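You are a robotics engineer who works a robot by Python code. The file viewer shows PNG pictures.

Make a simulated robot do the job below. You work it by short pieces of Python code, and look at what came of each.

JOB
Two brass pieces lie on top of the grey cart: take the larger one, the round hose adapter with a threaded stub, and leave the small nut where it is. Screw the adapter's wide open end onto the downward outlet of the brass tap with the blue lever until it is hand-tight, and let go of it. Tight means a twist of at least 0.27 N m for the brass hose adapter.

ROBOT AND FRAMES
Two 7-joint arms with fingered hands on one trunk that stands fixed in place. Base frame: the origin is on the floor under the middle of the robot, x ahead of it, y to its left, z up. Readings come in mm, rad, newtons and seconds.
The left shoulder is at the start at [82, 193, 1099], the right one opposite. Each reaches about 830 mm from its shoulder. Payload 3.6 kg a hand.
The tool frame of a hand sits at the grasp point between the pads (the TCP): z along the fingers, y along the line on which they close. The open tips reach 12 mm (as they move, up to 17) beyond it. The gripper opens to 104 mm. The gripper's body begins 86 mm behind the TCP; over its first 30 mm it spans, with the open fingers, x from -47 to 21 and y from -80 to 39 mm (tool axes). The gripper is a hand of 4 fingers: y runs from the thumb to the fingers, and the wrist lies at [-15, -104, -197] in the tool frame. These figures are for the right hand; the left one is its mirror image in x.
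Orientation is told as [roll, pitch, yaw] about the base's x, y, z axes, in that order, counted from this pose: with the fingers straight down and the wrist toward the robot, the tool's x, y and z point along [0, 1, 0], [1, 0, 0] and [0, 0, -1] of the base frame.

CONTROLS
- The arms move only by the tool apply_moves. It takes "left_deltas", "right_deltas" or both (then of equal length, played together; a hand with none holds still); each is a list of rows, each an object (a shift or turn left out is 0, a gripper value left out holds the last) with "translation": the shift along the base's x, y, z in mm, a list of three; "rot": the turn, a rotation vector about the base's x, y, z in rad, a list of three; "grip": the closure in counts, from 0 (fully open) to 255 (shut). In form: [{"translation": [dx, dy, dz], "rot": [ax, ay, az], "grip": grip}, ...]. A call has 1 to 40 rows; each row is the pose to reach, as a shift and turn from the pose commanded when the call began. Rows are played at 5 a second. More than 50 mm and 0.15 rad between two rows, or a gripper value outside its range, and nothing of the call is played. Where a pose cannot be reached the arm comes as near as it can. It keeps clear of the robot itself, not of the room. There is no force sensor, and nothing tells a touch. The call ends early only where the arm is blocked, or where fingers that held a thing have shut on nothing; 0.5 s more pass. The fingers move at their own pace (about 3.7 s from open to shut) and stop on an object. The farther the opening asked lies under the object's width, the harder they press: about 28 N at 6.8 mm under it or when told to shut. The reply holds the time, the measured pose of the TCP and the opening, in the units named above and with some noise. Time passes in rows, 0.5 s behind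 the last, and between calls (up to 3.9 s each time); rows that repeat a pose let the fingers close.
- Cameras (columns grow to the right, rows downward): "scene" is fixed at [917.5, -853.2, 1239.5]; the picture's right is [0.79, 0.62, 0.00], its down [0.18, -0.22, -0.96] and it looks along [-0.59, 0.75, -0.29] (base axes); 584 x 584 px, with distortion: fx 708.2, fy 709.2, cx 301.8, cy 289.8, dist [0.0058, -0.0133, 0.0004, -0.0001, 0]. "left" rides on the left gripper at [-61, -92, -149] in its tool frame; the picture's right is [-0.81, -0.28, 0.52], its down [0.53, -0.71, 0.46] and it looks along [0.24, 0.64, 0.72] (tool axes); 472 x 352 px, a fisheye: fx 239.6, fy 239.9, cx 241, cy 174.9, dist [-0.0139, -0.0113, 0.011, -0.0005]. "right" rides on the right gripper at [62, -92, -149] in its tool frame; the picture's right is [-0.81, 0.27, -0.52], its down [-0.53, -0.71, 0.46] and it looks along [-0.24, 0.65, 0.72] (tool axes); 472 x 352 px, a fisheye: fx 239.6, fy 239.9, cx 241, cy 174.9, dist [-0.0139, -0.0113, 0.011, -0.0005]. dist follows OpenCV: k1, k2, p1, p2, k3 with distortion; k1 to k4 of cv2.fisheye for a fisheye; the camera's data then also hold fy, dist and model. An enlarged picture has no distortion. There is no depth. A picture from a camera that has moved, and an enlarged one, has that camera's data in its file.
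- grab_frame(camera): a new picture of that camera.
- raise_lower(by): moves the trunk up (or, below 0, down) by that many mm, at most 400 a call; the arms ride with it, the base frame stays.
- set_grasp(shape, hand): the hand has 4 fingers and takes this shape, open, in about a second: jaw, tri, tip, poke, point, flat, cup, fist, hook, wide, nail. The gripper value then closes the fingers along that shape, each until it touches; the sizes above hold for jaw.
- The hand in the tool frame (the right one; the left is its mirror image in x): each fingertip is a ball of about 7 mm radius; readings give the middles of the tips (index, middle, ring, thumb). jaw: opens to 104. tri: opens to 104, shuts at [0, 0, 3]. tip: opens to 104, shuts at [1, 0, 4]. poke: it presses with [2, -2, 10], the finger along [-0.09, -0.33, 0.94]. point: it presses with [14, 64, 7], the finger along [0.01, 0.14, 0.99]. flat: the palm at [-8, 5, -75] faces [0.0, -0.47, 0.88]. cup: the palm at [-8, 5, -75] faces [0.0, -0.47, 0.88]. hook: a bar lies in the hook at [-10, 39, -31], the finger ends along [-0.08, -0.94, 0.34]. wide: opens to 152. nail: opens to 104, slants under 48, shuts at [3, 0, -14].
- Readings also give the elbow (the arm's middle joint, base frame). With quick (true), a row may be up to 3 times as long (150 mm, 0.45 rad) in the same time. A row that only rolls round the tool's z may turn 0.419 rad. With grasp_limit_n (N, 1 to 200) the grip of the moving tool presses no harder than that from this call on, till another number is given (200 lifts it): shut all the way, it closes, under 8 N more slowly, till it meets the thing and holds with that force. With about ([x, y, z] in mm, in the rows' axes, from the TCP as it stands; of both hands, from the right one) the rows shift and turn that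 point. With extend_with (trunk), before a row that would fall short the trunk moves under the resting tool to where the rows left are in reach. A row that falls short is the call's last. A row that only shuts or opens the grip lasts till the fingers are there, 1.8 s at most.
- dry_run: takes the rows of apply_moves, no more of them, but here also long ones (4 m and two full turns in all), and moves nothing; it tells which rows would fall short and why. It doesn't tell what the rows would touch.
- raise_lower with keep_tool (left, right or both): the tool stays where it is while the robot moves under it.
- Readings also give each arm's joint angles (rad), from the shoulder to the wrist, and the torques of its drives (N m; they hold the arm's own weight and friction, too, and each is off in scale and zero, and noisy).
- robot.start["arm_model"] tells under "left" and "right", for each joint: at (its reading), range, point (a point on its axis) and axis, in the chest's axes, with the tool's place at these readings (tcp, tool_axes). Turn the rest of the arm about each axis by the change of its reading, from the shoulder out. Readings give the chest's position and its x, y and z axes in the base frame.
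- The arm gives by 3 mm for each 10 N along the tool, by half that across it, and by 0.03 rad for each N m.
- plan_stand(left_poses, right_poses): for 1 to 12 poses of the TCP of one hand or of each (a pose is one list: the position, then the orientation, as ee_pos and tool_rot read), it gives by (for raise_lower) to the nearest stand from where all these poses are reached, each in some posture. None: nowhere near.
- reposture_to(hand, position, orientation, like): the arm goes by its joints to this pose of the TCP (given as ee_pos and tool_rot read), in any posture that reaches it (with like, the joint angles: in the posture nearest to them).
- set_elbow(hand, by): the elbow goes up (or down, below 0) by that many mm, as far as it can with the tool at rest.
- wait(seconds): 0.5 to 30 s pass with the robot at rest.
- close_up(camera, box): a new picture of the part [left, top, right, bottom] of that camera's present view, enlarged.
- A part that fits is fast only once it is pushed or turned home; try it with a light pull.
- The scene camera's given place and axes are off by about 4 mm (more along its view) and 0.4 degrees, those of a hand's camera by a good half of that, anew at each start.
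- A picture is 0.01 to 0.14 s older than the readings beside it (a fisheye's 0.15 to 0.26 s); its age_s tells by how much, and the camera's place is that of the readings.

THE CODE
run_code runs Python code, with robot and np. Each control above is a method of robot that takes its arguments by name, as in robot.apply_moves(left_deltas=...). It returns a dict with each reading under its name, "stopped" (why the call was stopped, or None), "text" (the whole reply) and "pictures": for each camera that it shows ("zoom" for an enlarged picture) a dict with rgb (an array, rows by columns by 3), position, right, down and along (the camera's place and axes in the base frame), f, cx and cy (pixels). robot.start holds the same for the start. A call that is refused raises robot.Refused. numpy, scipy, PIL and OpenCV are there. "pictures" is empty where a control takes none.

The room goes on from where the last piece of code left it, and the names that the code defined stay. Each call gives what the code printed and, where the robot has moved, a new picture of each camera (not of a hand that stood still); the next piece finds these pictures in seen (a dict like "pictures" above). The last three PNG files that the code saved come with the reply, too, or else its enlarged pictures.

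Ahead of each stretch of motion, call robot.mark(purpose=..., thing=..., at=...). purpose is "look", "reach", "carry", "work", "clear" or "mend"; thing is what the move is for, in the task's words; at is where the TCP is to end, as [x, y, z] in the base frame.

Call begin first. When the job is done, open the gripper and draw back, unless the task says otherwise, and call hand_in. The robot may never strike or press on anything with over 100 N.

Request:
begin()

```text
The code runs in /workdir/runs/start0.
time: 0.0
left_ee_pos: [494.3, 14.7, 1196.4]
left_tool_rot: [0.0, -0.001, 0.002]
left_opening: 103.7
left_shape: jaw
left_fingertips: [[-6.2, 57.8, 3.6], [11.1, 58.7, 4.2], [27.7, 60.2, -0.2], [0.1, -58.9, 2.1]]
left_joint angles: [2.525, 0.305, -1.047, 1.609, 1.314, -2.011, 1.18]
left_joint torques: [13.68, 1.14, 4.94, -1.75, -0.62, 0.21, 0.05]
left_elbow: [358.8, 263.5, 1225.1]
right_ee_pos: [384.5, -436.5, 1101.0]
right_tool_rot: [0.001, 0.001, -0.003]
right_opening: 103.7
right_shape: jaw
right_fingertips: [[6.7, 58.2, 3.2], [-11.1, 58.1, 4.2], [-28.7, 59.0, 0.0], [-0.5, -59.6, 2.5]]
right_joint angles: [1.279, 2.157, -0.417, 1.965, 2.044, -1.08, 0.131]
right_joint torques: [2.04, 11.22, 6.85, -4.78, -0.07, 0.78, 0.05]
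right_elbow: [-3.9, -459.8, 1237.7]
trunk travel left (down, up): [-330.0, 206.0]
chest position: [65.2, -0.7, 1109.9]
chest axes: [[0.8415, -0.0002, -0.5403], [0.0002, 1.0, 0.0], [0.5403, -0.0001, 0.8415]]
at 0 s; pictures: scene, right, left
```

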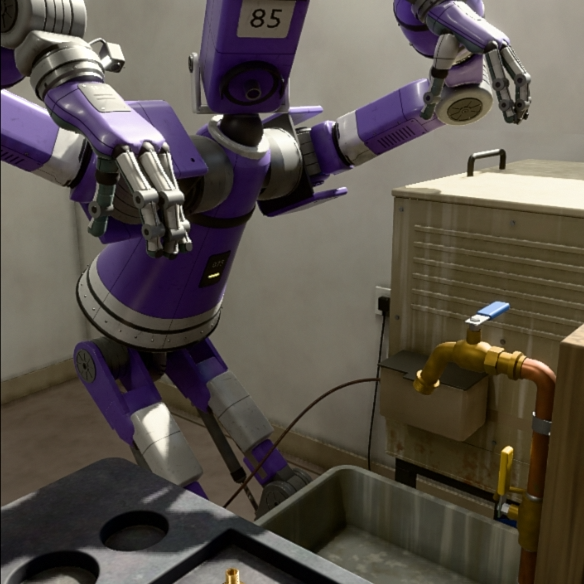

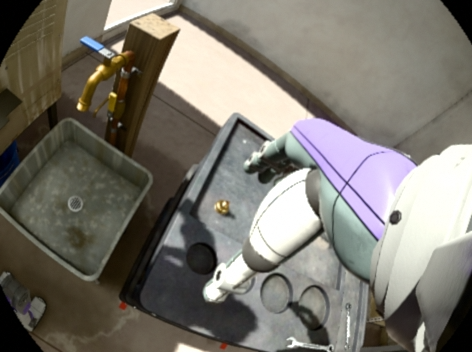

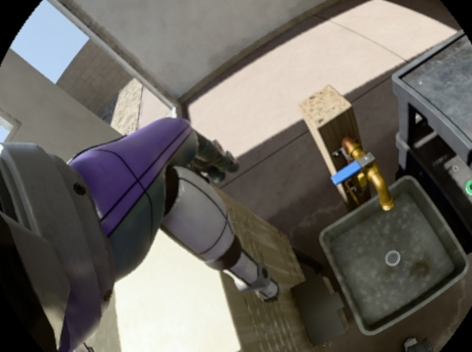

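```python
import json
from PIL import Image
print(robot.start.keys())
print(robot.start['text'])
print(json.dumps(robot.start['arm_model'], default=lambda o: np.asarray(o).tolist()))
for k,v in robot.start['pictures'].items():
    print(k,{a:b for a,b in v.items() if a!='rgb'})
z1=robot.close_up(camera='scene',box=[400,290,540,430])
z2=robot.close_up(camera='right',box=[190,180,250,240])
z3=robot.close_up(camera='scene',box=[190,500,274,584])
print(z1['text'])
print({a:b for a,b in z1['pictures']['zoom'].items() if a!='rgb'})
```

```text
dict_keys(['stopped', 'text', 'time', 'left_ee_pos', 'left_tool_rot', 'left_opening', 'left_shape', 'left_fingertips', 'left_joint angles', 'left_joint torques', 'left_elbow', 'right_ee_pos', 'right_tool_rot', 'right_opening', 'right_shape', 'right_fingertips', 'right_joint angles', 'right_joint torques', 'right_elbow', 'trunk travel left (down, up)', 'chest position', 'chest axes', 'pictures', 'arm_model'])
time: 0.0
left_ee_pos: [494.3, 14.7, 1196.4]
left_tool_rot: [0.0, -0.001, 0.002]
left_opening: 103.7
left_shape: jaw
left_fingertips: [[-6.2, 57.8, 3.6], [11.1, 58.7, 4.2], [27.7, 60.2, -0.2], [0.1, -58.9, 2.1]]
left_joint angles: [2.525, 0.305, -1.047, 1.609, 1.314, -2.011, 1.18]
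left_joint torques: [13.68, 1.14, 4.94, -1.75, -0.62, 0.21, 0.05]
left_elbow: [358.8, 263.5, 1225.1]
right_ee_pos: [384.5, -436.5, 1101.0]
right_tool_rot: [0.001, 0.001, -0.003]
right_opening: 103.7
right_shape: jaw
right_fingertips: [[6.7, 58.2, 3.2], [-11.1, 58.1, 4.2], [-28.7, 59.0, 0.0], [-0.5, -59.6, 2.5]]
right_joint angles: [1.279, 2.157, -0.417, 1.965, 2.044, -1.08, 0.131]
right_joint torques: [2.04, 11.22, 6.85, -4.78, -0.07, 0.78, 0.05]
right_elbow: [-3.9, -459.8, 1237.7]
trunk travel left (down, up): [-330.0, 206.0]
chest position: [65.2, -0.7, 1109.9]
chest axes: [[0.8415, -0.0002, -0.5403], [0.0002, 1.0, 0.0], [0.5403, -0.0001, 0.8415]]
{"left": {"at": [2.52584, 0.30596, -1.04702, 1.60902, 1.31371, -2.0101, 1.18019], "range": [[-1.15192, 2.96706], [-0.40143, 2.56563], [-2.56563, 2.56563], [0.03491, 2.51327], [-2.86234, 2.86234], [-2.00713, 2.00713], [-3.00197, 3.00197]], "point": [[20.0, 124.6, 0.0], [20.0, 192.6, 0.0], [71.6, 220.8, 72.9], [184.3, 262.5, 257.5], [174.4, 193.3, 324.2], [119.9, 29.4, 416.6], [171.4, 29.5, 397.5]], "axis": [[0.0, -1.0, 0.0], [-0.8163, 0.0, 0.5776], [-0.5507, -0.3013, -0.7784], [0.7939, -0.4769, -0.3771], [0.2785, 0.8366, -0.4718], [-0.3209, -0.3819, -0.8667], [-0.9377, -0.0003, 0.3473]], "slides": [false, false, false, false, false, false, false], "tcp": [314.3, 14.5, 307.0], "tool_axes": [[-0.0007, 1.0, -0.0011], [0.8417, 0.0012, 0.5399], [0.5399, -0.0005, -0.8417]]}, "right": {"at": [1.27845, 2.15758, -0.41713, 1.96454, 2.04413, -1.07984, 0.13038], "range": [[-1.15192, 2.96706], [-0.40143, 2.56563], [-2.56563, 2.56563], [0.03491, 2.51327], [-2.86234, 2.86234], [-2.00713, 2.00713], [-3.00197, 3.00197]], "point": [[20.0, -124.6, 0.0], [20.0, -192.6, 0.0], [-29.6, -270.6, 14.9], [-128.3, -459.0, 72.5], [-67.3, -473.6, 146.1], [78.6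, -451.5, 274.8], [130.2, -451.6, 255.8]], "axis": [[0.0, -1.0, 0.0], [-0.2882, 0.0, -0.9576], [-0.5302, -0.8328, 0.1595], [-0.6123, 0.5062, 0.6074], [0.7451, 0.1124, 0.6575], [0.0437, -0.9918, 0.1201], [0.9382, -0.0006, -0.3461]], "slides": [false, false, false, false, false, false, false], "tcp": [273.1, -436.6, 165.5], "tool_axes": [[0.0013, 1.0, 0.002], [0.841, -0.0022, 0.541], [0.541, 0.0009, -0.841]]}}
scene {'position': array([ 917.5, -853.2, 1239.5]), 'right': array([0.7854, 0.619 , 0.    ]), 'down': array([ 0.1764, -0.2239, -0.9585]), 'along': array([-0.5933,  0.7528, -0.2851]), 'f': 708.2, 'cx': 301.8, 'cy': 289.8, 'fy': 709.2, 'dist': array([ 0.0058, -0.0133,  0.0004, -0.0001,  0.    ]), 'model': 'radial', 'age_s': 0.064}
right {'position': array([ 293. , -373.8, 1250. ]), 'right': array([ 0.2714, -0.8108,  0.5186]), 'down': array([-0.7138, -0.531 , -0.4565]), 'along': array([ 0.6455, -0.2463, -0.7229]), 'f': 239.6, 'cx': 241.0, 'cy': 174.9, 'fy': 239.9, 'dist': array([-0.0139, -0.0113,  0.011 , -0.0005]), 'model': 'fisheye', 'age_s': 0.255}
left {'position': array([ 404.1,  -45.7, 1348. ]), 'right': array([-0.275 , -0.8105, -0.5172]), 'down': array([-0.7132,  0.5327, -0.4556]), 'along': array([ 0.6448,  0.2436, -0.7245]), 'f': 239.6, 'cx': 241.0, 'cy': 174.9, 'fy': 239.9, 'dist': array([-0.0139, -0.0113,  0.011 , -0.0005]), 'model': 'fisheye', 'age_s': 0.25}
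4.17 times; it has an f, cx and cy of its own
{'position': array([ 917.5, -853.2, 1239.5]), 'right': array([0.7854, 0.619 , 0.    ]), 'down': array([ 0.1764, -0.2239, -0.9585]), 'along': array([-0.5933,  0.7528, -0.2851]), 'f': 2956.2, 'cx': -409.9, 'cy': -0.4, 'age_s': 0.064}
at 0 s; pictures: 002_zoom.png, 003_zoom.png, 004_zoom.png
```

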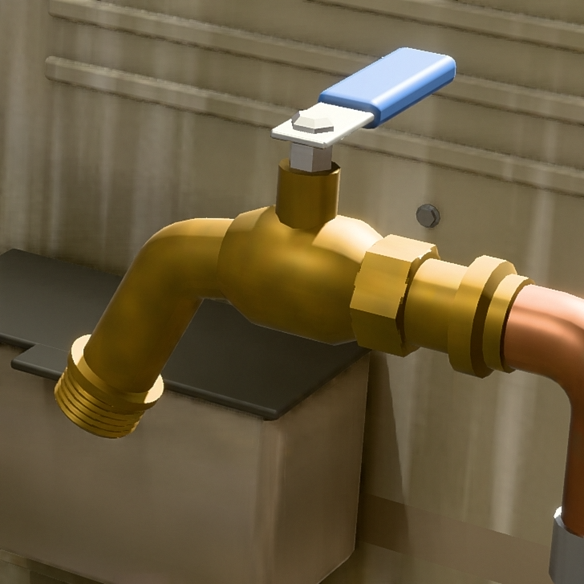

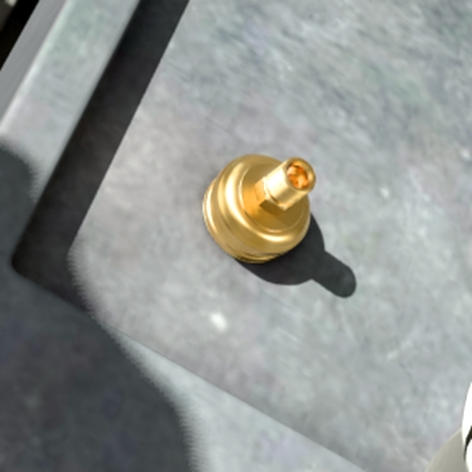

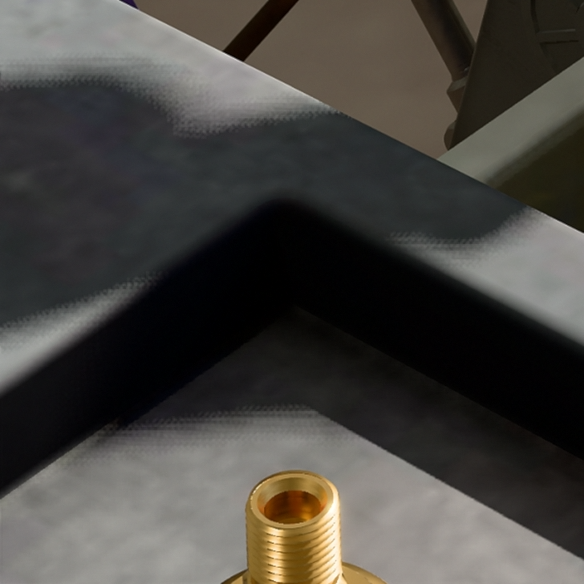

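```python
z4=robot.close_up(camera='right',box=[60,60,124,124])
z5=robot.close_up(camera='left',box=[348,155,412,219])
z6=robot.close_up(camera='scene',box=[385,325,482,422])
for z in (z2,z3,z4,z5,z6):
    print({a:b for a,b in z['pictures']['zoom'].items() if a!='rgb'}, z['pictures']['zoom']['rgb'].shape)
```

```text
{'position': array([ 293. , -373.8, 1250. ]), 'right': array([ 0.2714, -0.8108,  0.5186]), 'down': array([-0.7138, -0.531 , -0.4565]), 'along': array([ 0.6455, -0.2463, -0.7229]), 'f': 1760.8, 'cx': 397.4, 'cy': -31.8, 'age_s': 0.255} (472, 472, 3)
{'position': array([ 917.5, -853.2, 1239.5]), 'right': array([0.7854, 0.619 , 0.    ]), 'down': array([ 0.1764, -0.2239, -0.9585]), 'along': array([-0.5933,  0.7528, -0.2851]), 'f': 4926.9, 'cx': 776.8, 'cy': -1458.3, 'age_s': 0.064} (584, 584, 3)
{'position': array([ 293. , -373.8, 1250. ]), 'right': array([ 0.2714, -0.8108,  0.5186]), 'down': array([-0.7138, -0.531 , -0.4565]), 'along': array([ 0.6455, -0.2463, -0.7229]), 'f': 882.2, 'cx': 951.1, 'cy': 641.5, 'age_s': 0.255} (472, 472, 3)
{'position': array([ 404.1,  -45.7, 1348. ]), 'right': array([-0.275 , -0.8105, -0.5172]), 'down': array([-0.7132,  0.5327, -0.4556]), 'along': array([ 0.6448,  0.2436, -0.7245]), 'f': 1150.9, 'cx': -553.6, 'cy': 162.6, 'age_s': 0.25} (472, 472, 3)
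{'position': array([ 917.5, -853.2, 1239.5]), 'right': array([0.7854, 0.619 , 0.    ]), 'down': array([ 0.1764, -0.2239, -0.9585]), 'along': array([-0.5933,  0.7528, -0.2851]), 'f': 4266.4, 'cx': -501.3, 'cy': -211.3, 'age_s': 0.064} (584, 584, 3)
at 0 s; pictures: 005_zoom.png, 006_zoom.png, 007_zoom.png
```

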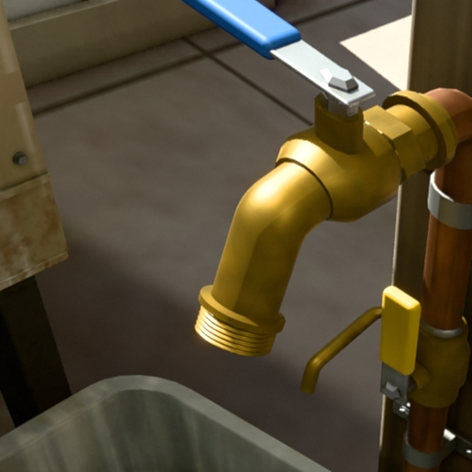

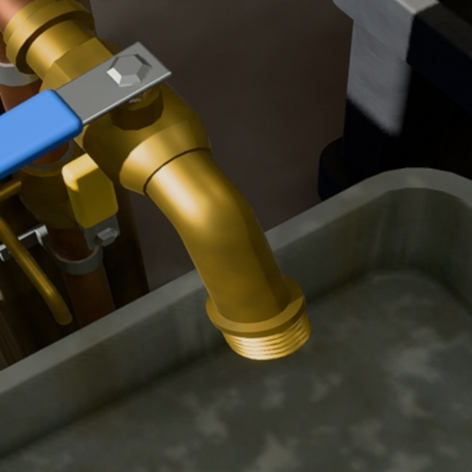

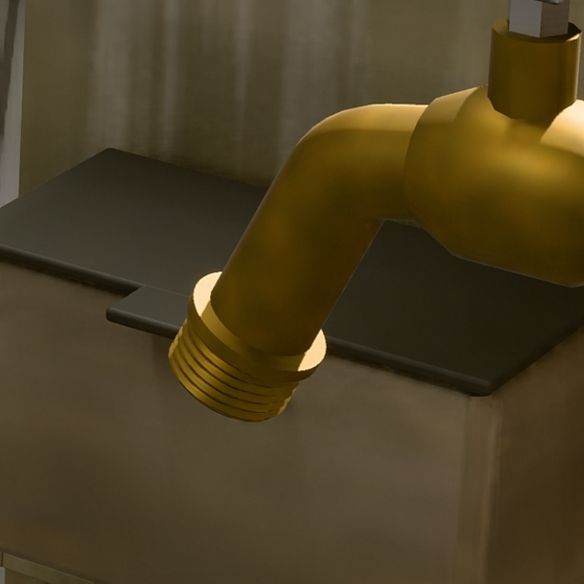

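```python
import cv2
from scipy.spatial.transform import Rotation as Rot
from scipy.optimize import least_squares
np.set_printoptions(precision=3,suppress=True,linewidth=160)
def Z(z): return z['pictures']['zoom']
def ray(p,u,v):
    if p.get('model')=='fisheye':
        K=np.array([[p['f'],0,p['cx']],[0,p['fy'],p['cy']],[0,0,1.]])
        x,y=cv2.fisheye.undistortPoints(np.array([[[u,v]]],float),K,np.array(p['dist'],float))[0,0]
    elif p.get('model')=='radial':
        K=np.array([[p['f'],0,p['cx']],[0,p['fy'],p['cy']],[0,0,1.]])
        x,y=cv2.undistortPoints(np.array([[[u,v]]],float),K,np.array(p['dist'],float))[0,0]
    else:
        x=(u-p['cx'])/p['f'];y=(v-p['cy'])/p['f']
    d=x*np.array(p['right'])+y*np.array(p['down'])+np.array(p['along'])
    return np.array(p['position'],float),d/np.linalg.norm(d)
def proj(p,P):
    P=np.atleast_2d(P)-np.array(p['position'])
    c=np.stack([P@np.array(p['right']),P@np.array(p['down']),P@np.array(p['along'])],1)
    if p.get('model')=='fisheye':
        r=np.hypot(c[:,0],c[:,1]);th=np.arctan2(r,c[:,2]);k=p['dist']
        td=th*(1+k[0]*th**2+k[1]*th**4+k[2]*th**6+k[3]*th**8)
        return np.stack([p['cx']+p['f']*td*c[:,0]/r,p['cy']+p['fy']*td*c[:,1]/r],1)
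    elif p.get('model')=='radial':
        K=np.array([[p['f'],0,p['cx']],[0,p['fy'],p['cy']],[0,0,1.]])
        return cv2.projectPoints(c,np.zeros(3),np.zeros(3),K,np.array(p['dist'],float))[0][:,0]
    return np.stack([p['cx']+p['f']*c[:,0]/c[:,2],p['cy']+p['f']*c[:,1]/c[:,2]],1)
def tri(obs):
    A=np.zeros((3,3));b=np.zeros(3);rs=[]
    for p,u,v in obs:
        o,d=ray(p,u,v);M=np.eye(3)-np.outer(d,d);A+=M;b+=M@o;rs.append((o,M))
    X=np.linalg.solve(A,b)
    return X,[round(float(np.linalg.norm(M@(X-o))),2) for o,M in rs]
print('stub top',tri([(Z(z2),299,175),(Z(z3),291,499)]))
print('lever nut',tri([(Z(z1),312,116),(Z(z4),339,76),(Z(z5),128,68)]))
print('flange',tri([(Z(z6),259,320),(Z(z4),242,305),(Z(z5),255,302)]))
print('end',tri([(Z(z6),226,382),(Z(z4),233,334),(Z(z5),268,332)]))
print('bend',tri([(Z(z6),335,185),(Z(z4),270,222),(Z(z5),222,232)]))
print('body-front',tri([(Z(z6),425,160),(Z(z4),300,188),(Z(z5),182,180)]))
```

```text
stub top (array([ 565.576, -502.914,  850.443]), [2.09, 2.09])
lever nut (array([ 604.673, -148.847,  982.632]), [3.23, 2.15, 1.54])
flange (array([ 550.589, -148.744,  895.886]), [3.23, 1.81, 1.99])
end (array([ 544.553, -148.638,  881.449]), [2.48, 1.24, 2.31])
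bend (array([ 566.03 , -148.897,  929.215]), [2.36, 1.81, 3.23])
body-front (array([ 583.838, -148.417,  938.09 ]), [2.91, 1.36, 2.65])
at 0 s; pictures: none, as the robot has not moved
```

```python
S=robot.start['pictures']
for k,s in (('scene',2),('right',3),('left',3)):
    im=Image.fromarray(S[k]['rgb']);im.resize((im.width*s,im.height*s),Image.BICUBIC).save(f'big_{k}.png')
```

```text
at 0 s; pictures: big_scene.png, big_right.png, big_left.png
```

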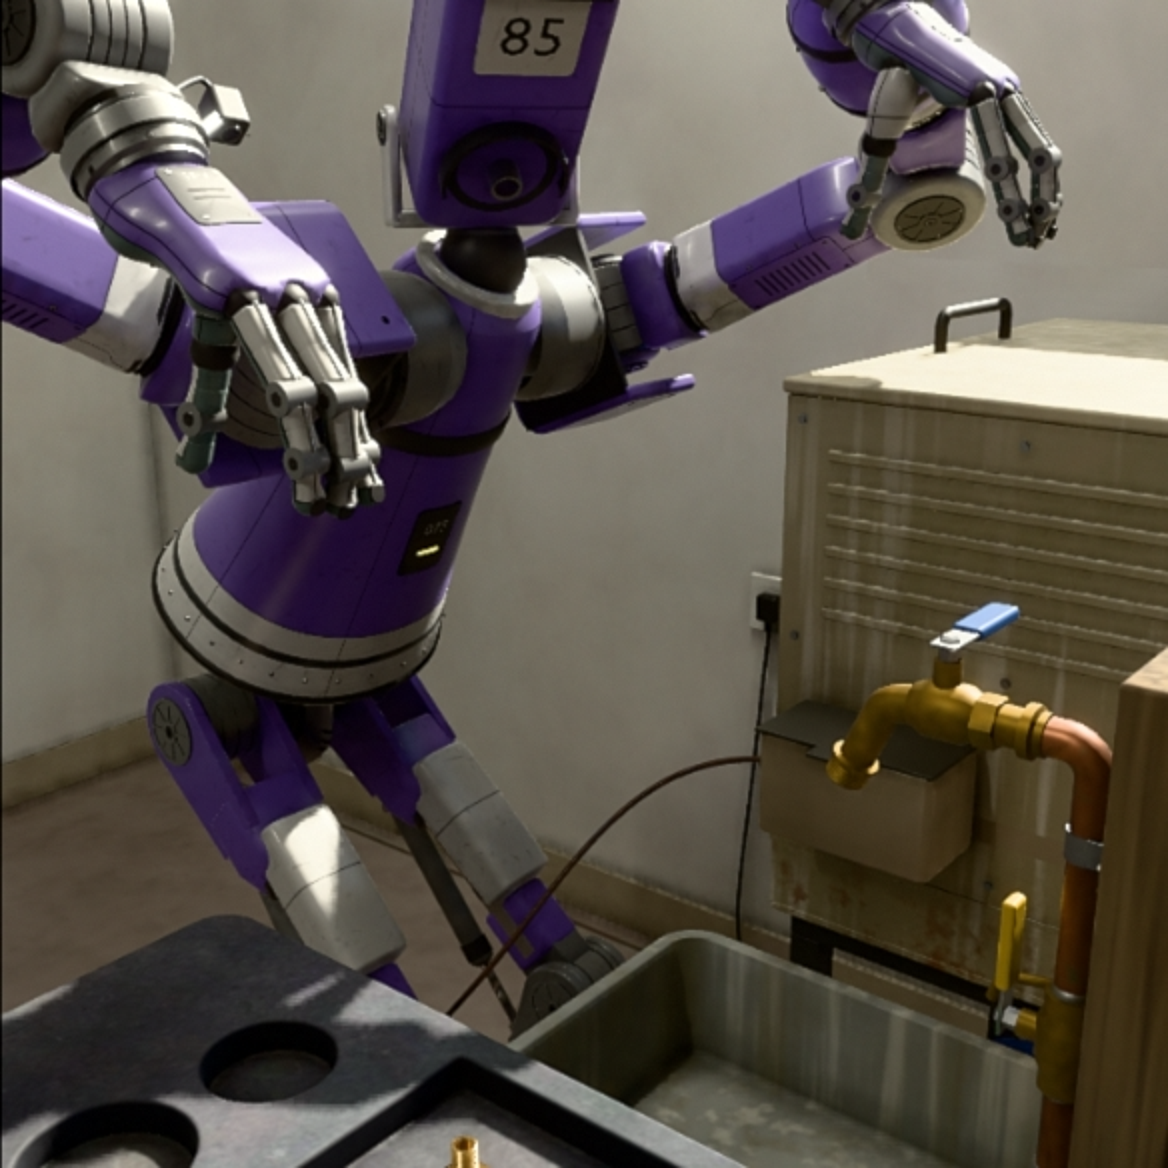

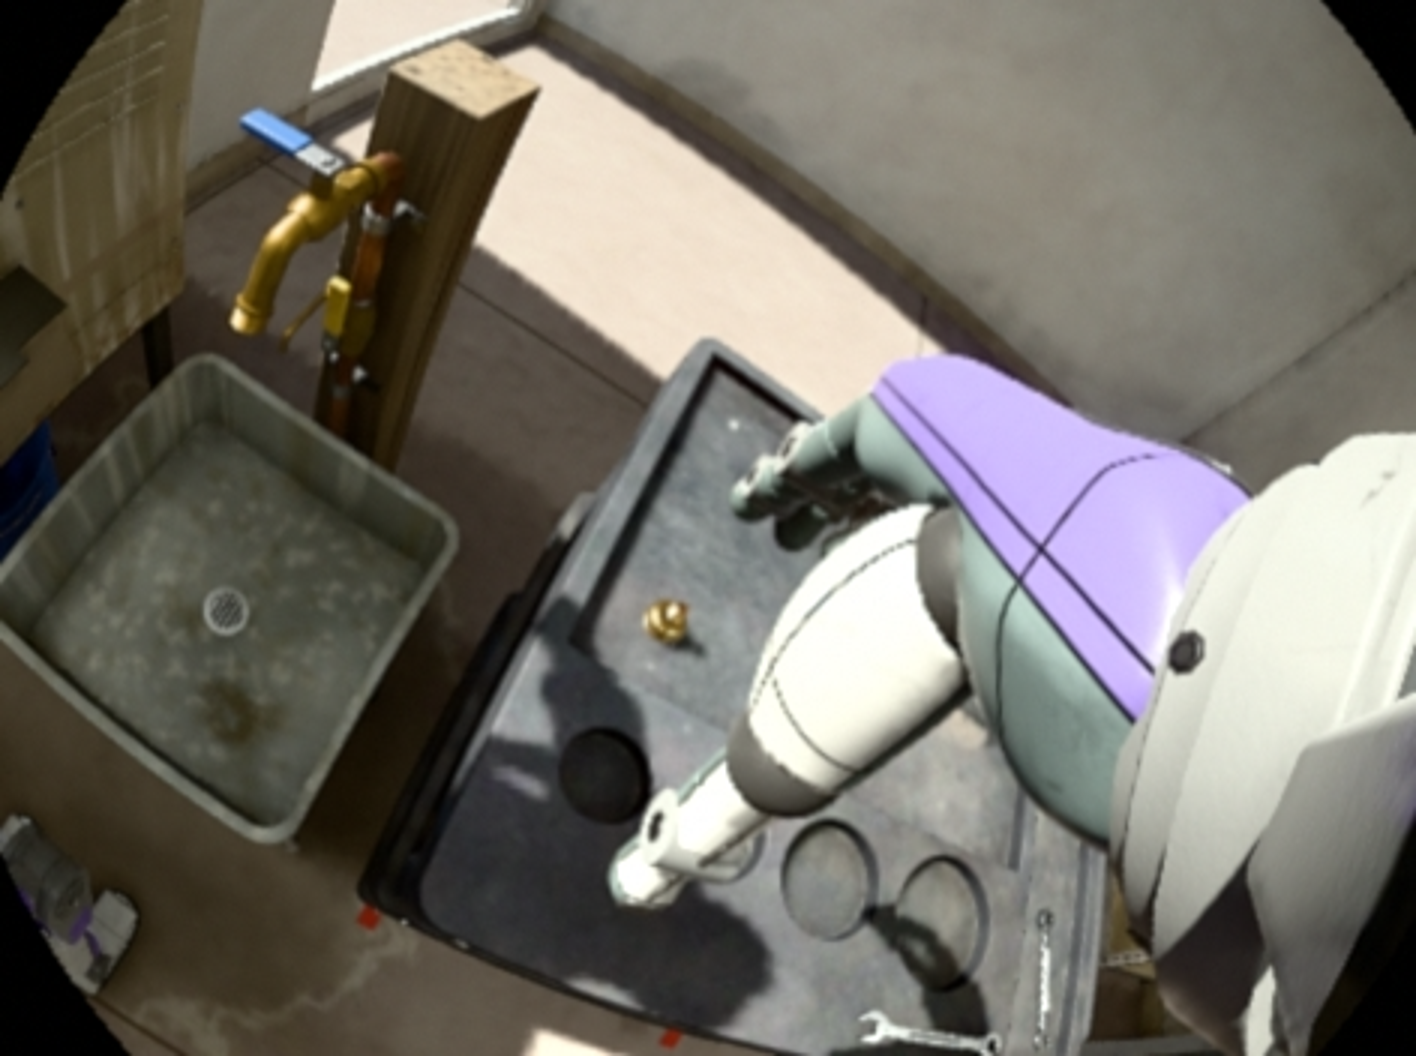

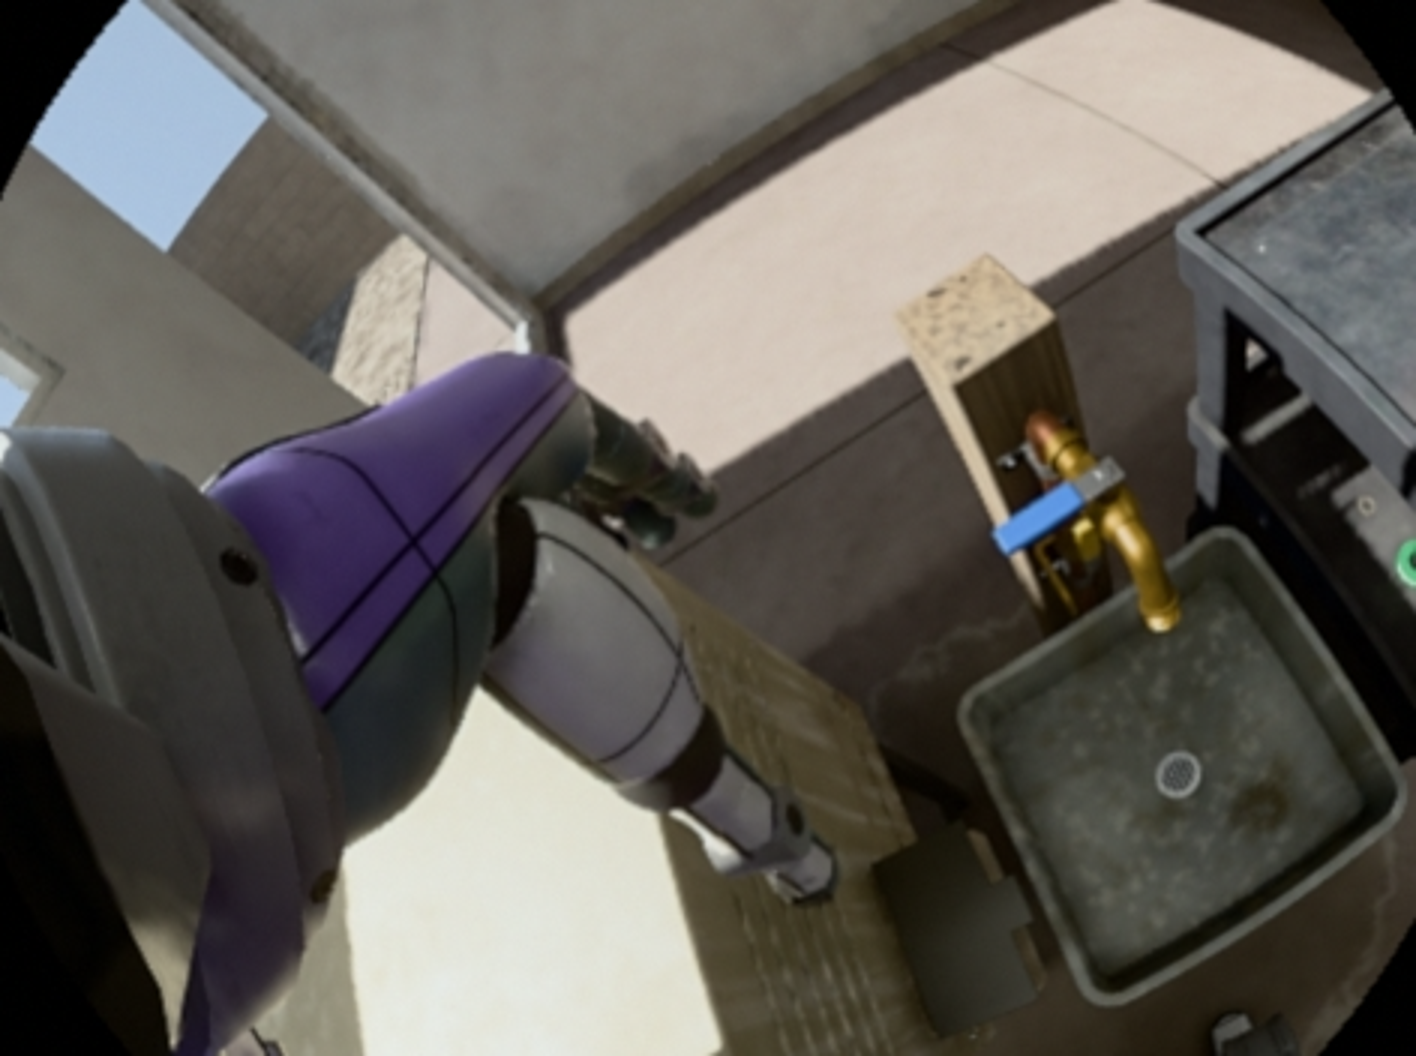

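```python
def sc(u,v):return (S['scene'],(u+.5)/2-.5,(v+.5)/2-.5)
def rc(u,v):return (S['right'],(u+.5)/3-.5,(v+.5)/3-.5)
def lc(u,v):return (S['left'],(u+.5)/3-.5,(v+.5)/3-.5)
def onz(o,z):
    a,d=ray(*o);return a+d*(z-a[2])/d[2]
print('basin far left',tri([rc(203,358),lc(965,708)]))
print('basin far right',tri([rc(453,530),lc(1225,533)]))
print('basin near right',tri([rc(275,835),lc(1405,795)]))
print('basin near left',tri([sc(690,935),lc(1100,997)]))
print('drain',tri([rc(226,611),lc(1178,774)]))
print('cart far left',tri([rc(708,340),lc(1180,232)]))
print('cart near left',tri([rc(425,915),sc(215,917)]))
print('tray corner top',tri([(Z(z2),10,265),(Z(z3),284,196)]))
print('cup hole',tri([rc(604,775),sc(270,1061)]))
print('post top near-right',tri([rc(478,119),lc(1054,316)]))
print('post top near-left',tri([rc(391,70),lc(953,384)]))
print('yellow top',tri([rc(338,283),sc(1014,897)]))
print('yellow nut',tri([rc(331,352),sc(1003,1018)]))
print('small pipe end',tri([(Z(z4),307,390),(Z(z5),65,320)]))
print('lever end',tri([rc(250,116),lc(1000,545),sc(1006,607)]))
print('cooler box corner',tri([lc(1035,995),sc(762,732)]),tri([lc(975,825),sc(930,782)]))
print('cooler corner',onz(sc(785,382),1000),onz(lc(720,1045),1000),onz(lc(665,820),1000))
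for q in [(425,915),(500,700),(600,500),(708,340),(700,1035),(1090,1000),(365,890)]:
    print(q,onz(rc(*q),835))
for z in (810,815,820): print(onz((Z(z3),297,308),z))
zz=robot.close_up(camera='right',box=[120,100,380,352])
```

```text
basin far left (array([659.159,  24.232, 605.723]), [0.77, 0.77])
basin far right (array([ 661.012, -323.558,  605.573]), [0.84, 0.84])
basin near right (array([ 312.633, -325.237,  617.252]), [0.67, 0.67])
basin near left (array([315.73 ,  25.09 , 611.333]), [1.55, 1.55])
drain (array([ 486.215, -150.12 ,  492.228]), [0.05, 0.05])
cart far left (array([ 854.604, -433.212,  833.588]), [0.14, 0.14])
cart near left (array([ 308.158, -433.595,  832.847]), [1.04, 1.04])
tray corner top (array([ 506.751, -443.725,  833.594]), [2.41, 2.41])
cup hole (array([ 437.029, -499.52 ,  832.479]), [1.14, 1.14])
post top near-right (array([ 714.909, -191.724,  990.644]), [1.42, 1.42])
post top near-left (array([ 715.844, -107.108,  989.406]), [0.68, 0.68])
yellow top (array([ 654.453, -147.285,  837.742]), [2.24, 2.24])
yellow nut (array([ 654.611, -152.303,  760.431]), [4.49, 4.49])
small pipe end (array([ 632.151, -113.873,  742.387]), [0.88, 0.88])
lever end (array([605.4  , -73.067, 980.217]), [2.63, 1.75, 3.54])
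cooler box corner (array([363.373,  49.603, 799.998]), [2.72, 2.72]) (array([508.895,  41.889, 799.563]), [6.39, 6.39])
cooler corner [  97.712  513.763 1000.   ] [ 407.469  177.857 1000.   ] [ 546.063  171.004 1000.   ]
(425, 915) [ 307.456 -434.116  835.   ]
(500, 700) [ 446.151 -421.013  835.   ]
(600, 500) [ 617.942 -418.448  835.   ]
(708, 340) [ 852.491 -432.942  835.   ]
(700, 1035) [ 298.764 -618.972  835.   ]
(1090, 1000) [  399.385 -1058.123   835.   ]
(365, 890) [ 304.273 -398.641  835.   ]
[ 503.15  -434.953  810.   ]
[ 507.974 -439.822  815.   ]
[ 512.798 -444.691  820.   ]
at 0 s; pictures: 008_zoom.png
```

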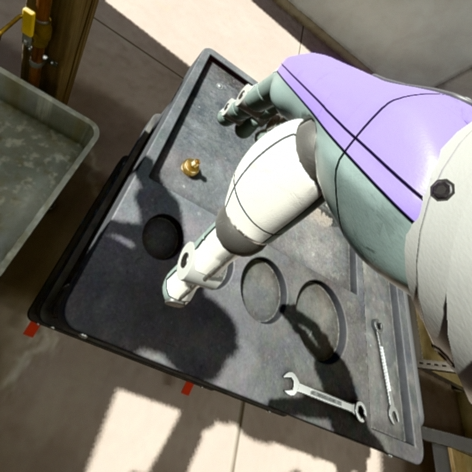

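```python
def plane_n(p,a,b):
    n=np.cross(ray(p,*a)[1],ray(p,*b)[1]);return n/np.linalg.norm(n)
Ns=[plane_n(Z(z6),(222,272),(285,163)),plane_n(Z(z6),(322,328),(382,222)),
    plane_n(Z(z4),(214,283),(233,220)),plane_n(Z(z4),(281,305),(300,245)),
    plane_n(Z(z5),(209,290),(180,235)),plane_n(Z(z5),(287,285),(262,228))]
u,s,vt=np.linalg.svd(np.array(Ns));print(vt[-1],s)
for n in Ns: print(np.degrees(np.arctan(-n[2]/n[0])))
a,d=ray(*sc(785,382));print('cooler top corner',a+d*(172-a[1])/d[1])
def crop(p,box,s,name,curves=(),pts=()):
    im=Image.fromarray(p['rgb']).crop(box);im=im.resize((im.width*s,im.height*s),Image.BICUBIC)
    A=np.array(im)
    for c in curves:
        q=(proj(p,c)+.5-np.array(box[:2]))*s-.5
        cv2.polylines(A,[np.round(q*16).astype(np.int32)],False,(0,255,255),1,cv2.LINE_AA,4)
    for c in pts:
        q=((proj(p,c)+.5-np.array(box[:2]))*s-.5)[0]
        cv2.circle(A,tuple(np.round(q).astype(int)),3,(255,0,0),-1)
    Image.fromarray(A).save(name)
crop(Z(z6),(140,140,420,440),3,'a.png');crop(Z(z4),(170,180,330,380),5,'b.png');crop(Z(z5),(160,190,330,380),5,'c.png')
```

```text
[-0.417 -0.008 -0.909] [1.865 1.588 0.025]
25.376418565670313
24.1449435010345
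24.798139430804255
23.15021492128295
29.135346762754835
23.831141970232817
cooler top corner [ 302.672  172.    1059.879]
at 0 s; pictures: a.png, b.png, c.png
```

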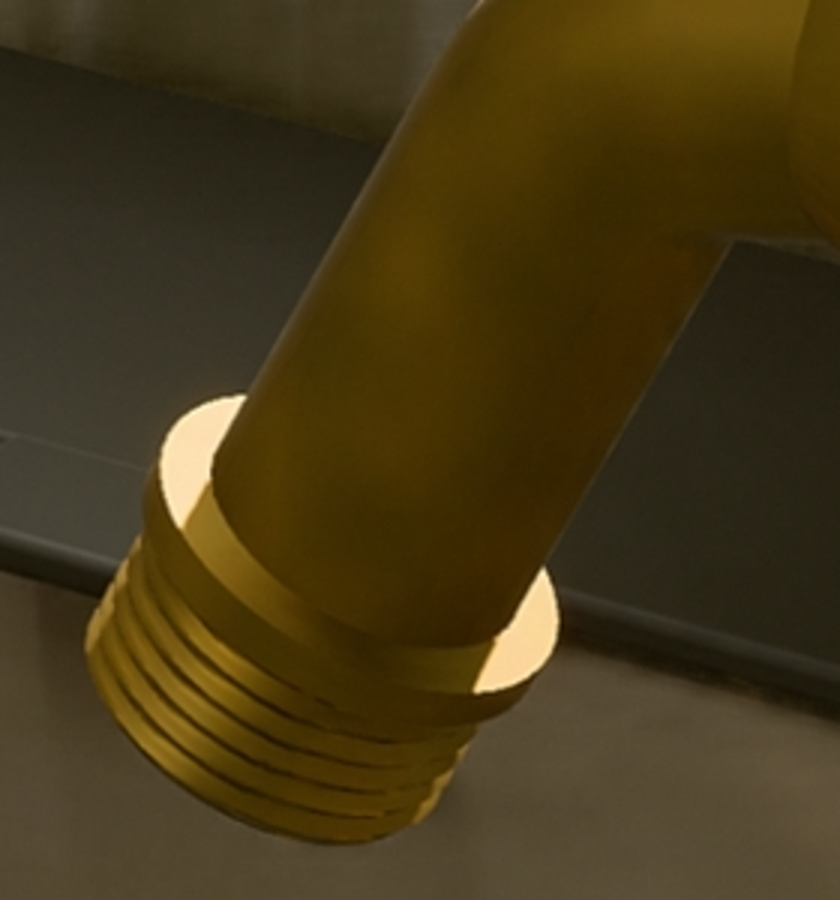

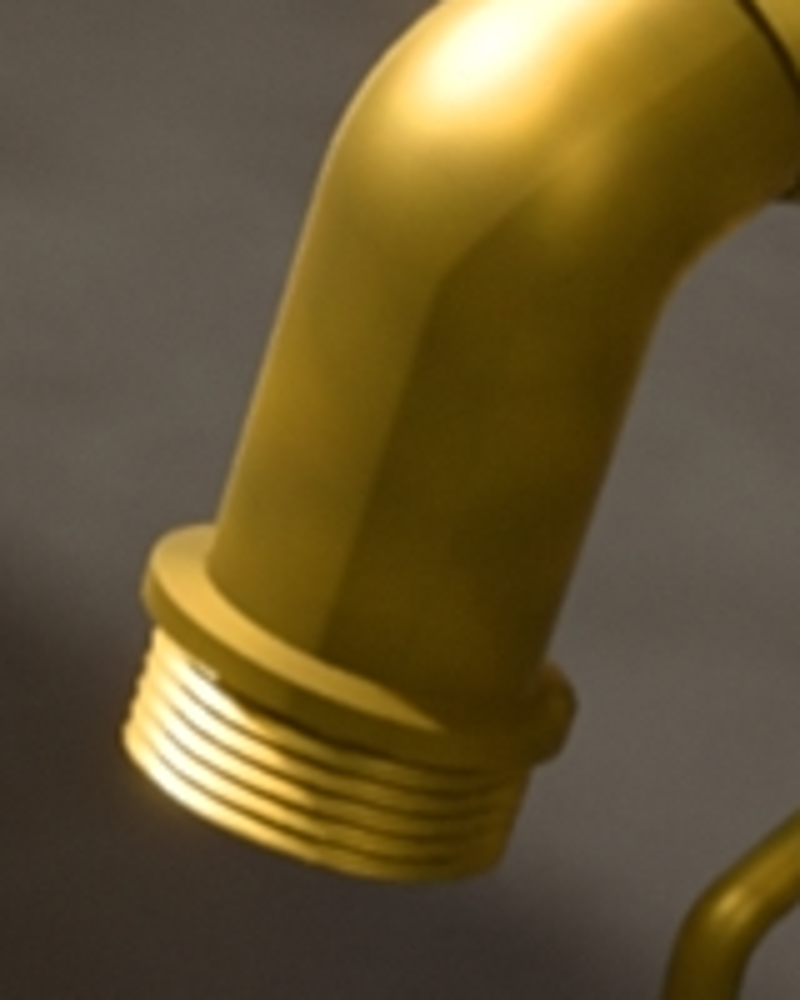

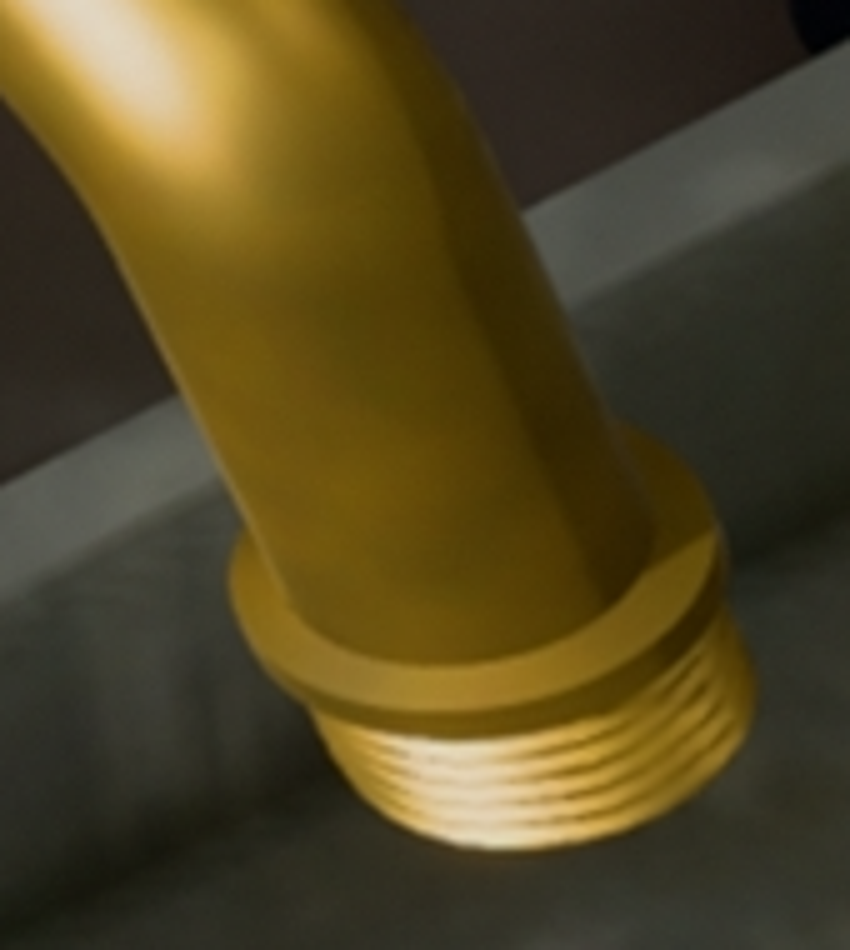

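```python
def uncrop(pts,box,s): return (np.array(pts,float)+.5)/s-.5+np.array(box[:2])
def basis(a):
    a=np.array(a,float);a/=np.linalg.norm(a);e=np.cross([0,1,0],a) if abs(a[1])<.9 else np.cross([1,0,0],a);e/=np.linalg.norm(e);return e,np.cross(a,e),a
def circ(c,a,r,n=181):
    e,f,a=basis(a);t=np.linspace(0,2*np.pi,n);return np.array(c)+r*(np.outer(np.cos(t),e)+np.outer(np.sin(t),f))
def dcurve(q,pts):
    out=[]
    A=q[:-1];B=q[1:];D=B-A;L=(D**2).sum(1)+1e-12
    for p in pts:
        t=np.clip(((p-A)*D).sum(1)/L,0,1);E=p-(A+t[:,None]*D);d=np.hypot(*E.T);i=d.argmin()
        out.append(d[i]*np.sign(D[i,0]*E[i,1]-D[i,1]*E[i,0]))
    return np.array(out)
def dcyl(p,pts,c,a,r):
    out=[]
    for q in pts:
        o,d=ray(p,*q);n=np.cross(d,a);n/=np.linalg.norm(n);out.append(abs(n@(c-o))-r)
    return np.array(out)
def mmpp(p,c): return ((np.array(c)-p['position'])@p['along'])/p['f']
TD=[(Z(z6),(140,140),3,[(245,395),(200,405),(170,430),(160,465),(182,528),(474,693),(520,683),(552,650),(559,615),(543,570)],[(86,655),(105,715),(160,775),(240,822),(330,843),(400,830)],[(247,392),(330,240),(385,143),(545,563),(640,392),(728,243)]),
(Z(z4),(170,180),5,[(213,523),(170,535),(150,565),(180,620),(290,690),(440,729),(570,685)],[(123,740),(160,795),(250,843),(380,880),(470,877),(500,863)],[(217,520),(270,350),(315,200),(545,660),(605,480),(660,315)]),
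(Z(z5),(160,190),5,[(243,530),(230,580),(260,650),(340,698),(450,711),(580,685),(680,620),(718,535),(690,465),(630,427)],[(330,745),(380,810),(500,850),(620,832),(720,765),(755,690)],[(110,240),(175,385),(240,520),(475,130),(545,270),(620,420)])]
def res(x):
    a=np.array([np.sin(x[3]),x[4],np.cos(x[3])]);a/=np.linalg.norm(a);r=[]
    for i,(p,b,s,fl,en,pe) in enumerate(TD):
        off=x[9+3*i:12+3*i];c=x[:3]+off;k=mmpp(p,c)
        r+=list(k*dcurve(proj(p,circ(c+a*x[5],a,x[6])),uncrop(fl,b,s))/.15)
        r+=list(k*dcurve(proj(p,circ(c,a,x[7])),uncrop(en,b,s))/.15)
        r+=list(dcyl(p,uncrop(pe,b,s),c,a,x[8])/.15)
        r+=list(off/(5 if i==0 else 2.5))
    return np.array(r)
sol=least_squares(res,np.r_[544.5,-148.6,881.5,.436,0,14,15,13,11.5,np.zeros(9)])
print(sol.x,np.degrees(sol.x[3]),np.std(sol.fun));TAPFIT=sol.x.copy()
x=sol.x;a=np.array([np.sin(x[3]),x[4],np.cos(x[3])])
for i,(p,b,s,*_) in enumerate(TD):
    c=x[:3]+x[9+3*i:12+3*i]
    crop(p,(b[0],b[1],b[0]+840//s,b[1]+930//s),s,'abc'[i]+'.png',[circ(c+a*x[5],a,x[6]),circ(c,a,x[7])])
```

```text
[ 542.851 -149.868  882.655    0.434   -0.      15.666   14.17    12.548   11.012    3.819    1.912    1.154   -0.322   -1.85    -0.798   -0.632    1.371
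    0.51 ] 24.87449972371503 1.3282344149830783
at 0 s; pictures: a.png, b.png, c.png
```

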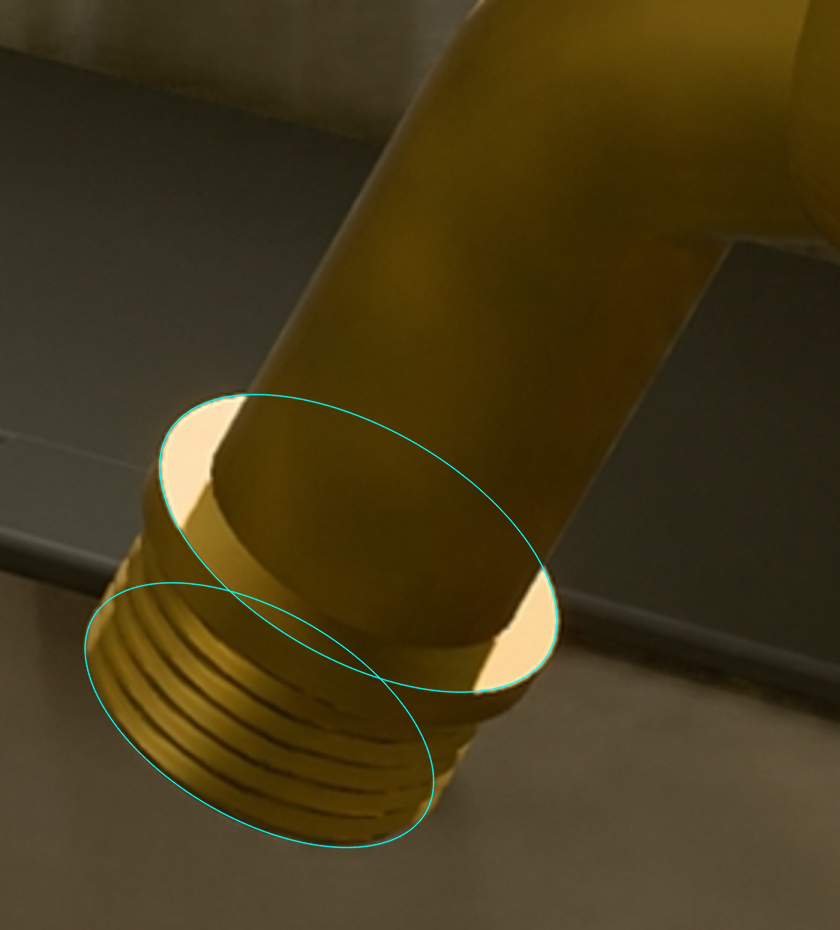

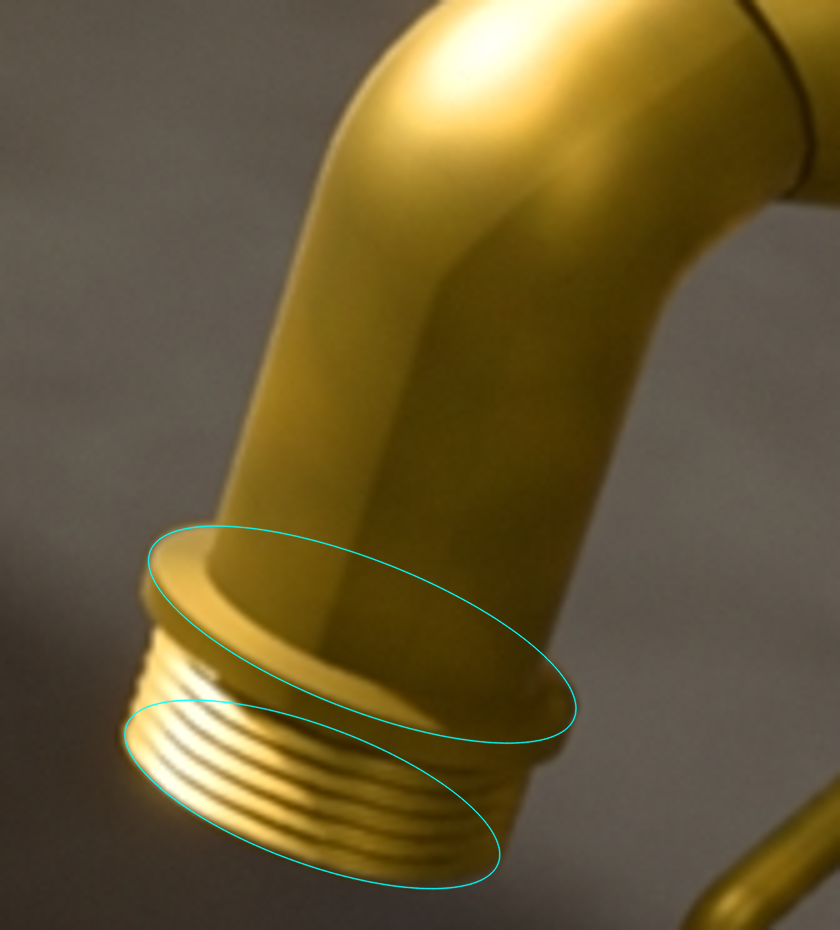

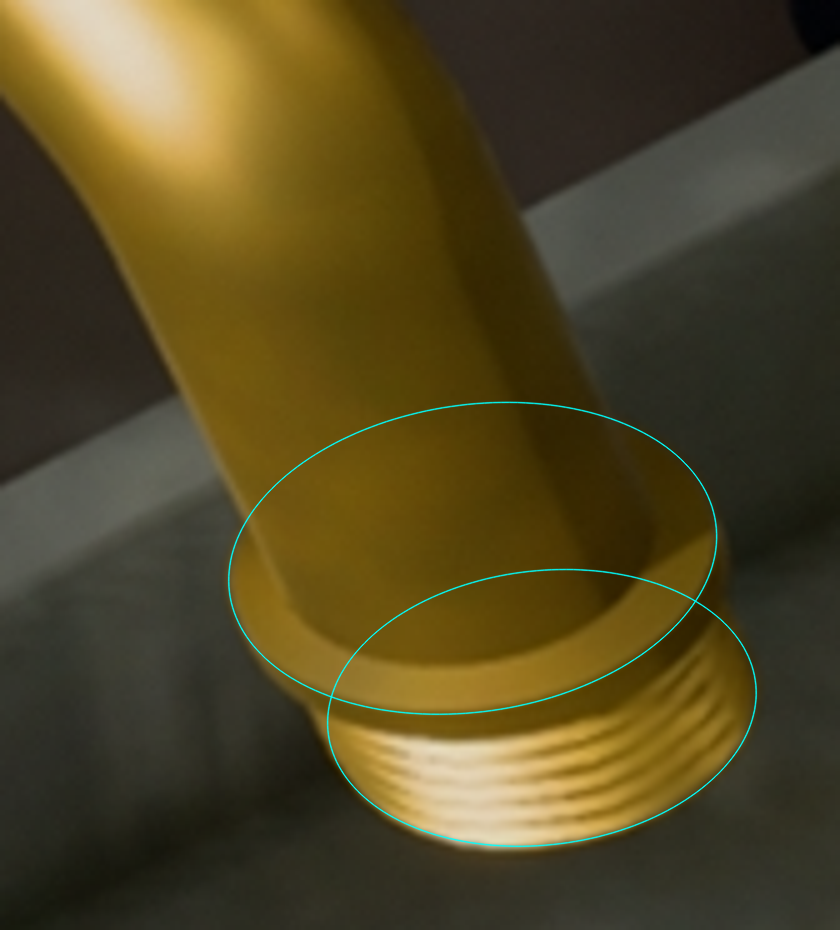

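```python
AX=np.array([np.sin(np.radians(25)),0,np.cos(np.radians(25))]);OUT=np.array([542.9,-149.9,882.6])
R0=np.array([[0,1,0],[1,0,0],[0,0,-1.]]).T
def Rof(rpy): return Rot.from_euler('xyz',rpy).as_matrix()@R0
def rpyof(R): return Rot.from_matrix(R@R0.T).as_euler('xyz')
def rv(v): return Rot.from_rotvec(v).as_matrix()
def logR(R): return Rot.from_matrix(R).as_rotvec()
def Rtap(phi):
    y=np.array([AX[2],0,-AX[0]]);x=np.cross(y,AX);return rv(AX*np.radians(phi))@np.stack([x,y,AX],1)
AM=robot.start['arm_model']
def fk(q,hand='right',cp=None,ca=None):
    m=AM[hand];R=np.eye(3);t=np.zeros(3);P=[];A=[]
    for i in range(7):
        p=np.array(m['point'][i]);a=np.array(m['axis'][i]);a=a/np.linalg.norm(a)
        P.append(R@p+t);A.append(R@a)
        Ri=rv(a*(q[i]-m['at'][i]));t=R@(p-Ri@p)+t;R=R@Ri
    T=R@np.array(m['tcp'])+t;RT=R@np.array(m['tool_axes']).T
    P=np.array(P);A=np.array(A)
    if cp is not None:
        C=np.array(ca).T;return C@T+cp,C@RT,P@C.T+cp,A@C.T
    return T,RT,P,A
CP=np.array(robot.start['chest position']);CA=np.array(robot.start['chest axes'])
q0=np.array(robot.start['right_joint angles'])
print(fk(q0,'right',CP,CA))
lo,hi=np.array(AM['right']['range']).T
for phi in range(-180,181,30):
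    p=OUT-AX*5
    r=robot.plan_stand(right_poses=[list(p)+list(rpyof(Rtap(phi)))])
    print(phi,'wrist',p+Rtap(phi)@[-15,-104,-197],'cam',p+Rtap(phi)@[62,-92,-149],r['text'][:200])
```

```text
(array([ 384.388, -437.113, 1101.611]), array([[ 0.002,  1.   ,  0.001],
       [ 1.   , -0.002,  0.001],
       [ 0.002,  0.001, -1.   ]]), array([[  82.005, -125.304, 1099.094],
       [  81.991, -193.304, 1099.094],
       [  48.296, -271.326, 1138.378],
       [  -3.662, -459.774, 1240.068],
       [  87.432, -474.328, 1269.078],
       [ 279.717, -452.122, 1298.638],
       [ 312.885, -452.197, 1254.78 ]]), array([[-0.   , -1.   ,  0.   ],
       [-0.76 ,  0.   , -0.651],
       [-0.36 , -0.833,  0.42 ],
       [-0.188,  0.506,  0.842],
       [ 0.982,  0.113,  0.151],
       [ 0.102, -0.992,  0.077],
       [ 0.603, -0.   , -0.798]]))
-180 wrist [ 551.787 -164.9    655.574] cam [561.197 -87.9   704.148] by: -200.0
-150 wrist [ 545.957 -110.89   658.292] cam [521.931 -50.206 722.458] by: -200.0
-120 wrist [516.432 -67.333 672.06 ] cam [470.844 -39.226 746.28 ] by: -200.0
-90 wrist [471.126 -45.9   693.187] cam [421.626 -57.9   769.231] by: -200.0
-60 wrist [422.176 -52.333 716.012] cam [ 387.464 -101.226  785.161] by: -100.0
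-30 wrist [382.7  -84.91 734.42] cam [ 377.512 -157.594  789.802] by: 0.0
0 wrist [ 363.275 -134.9    743.478] cam [ 394.436 -211.9    781.909] by: 0.0
30 wrist [ 369.106 -188.91   740.759] cam [ 433.703 -249.594  763.599] by: 0.0
60 wrist [ 398.63  -232.467  726.992] cam [ 484.79  -260.574  739.777] by: -100.0
90 wrist [ 443.936 -253.9    705.865] cam [ 534.008 -241.9    716.826] by: -100.0
120 wrist [ 492.886 -247.467  683.04 ] cam [ 568.17  -198.574  700.896] by: -200.0
150 wrist [ 532.362 -214.89   664.632] cam [ 578.122 -142.206  696.256] by: -200.0
180 wrist [ 551.787 -164.9    655.574] cam [561.197 -87.9   704.148] by: -200.0
at 0 s; pictures: scene
```

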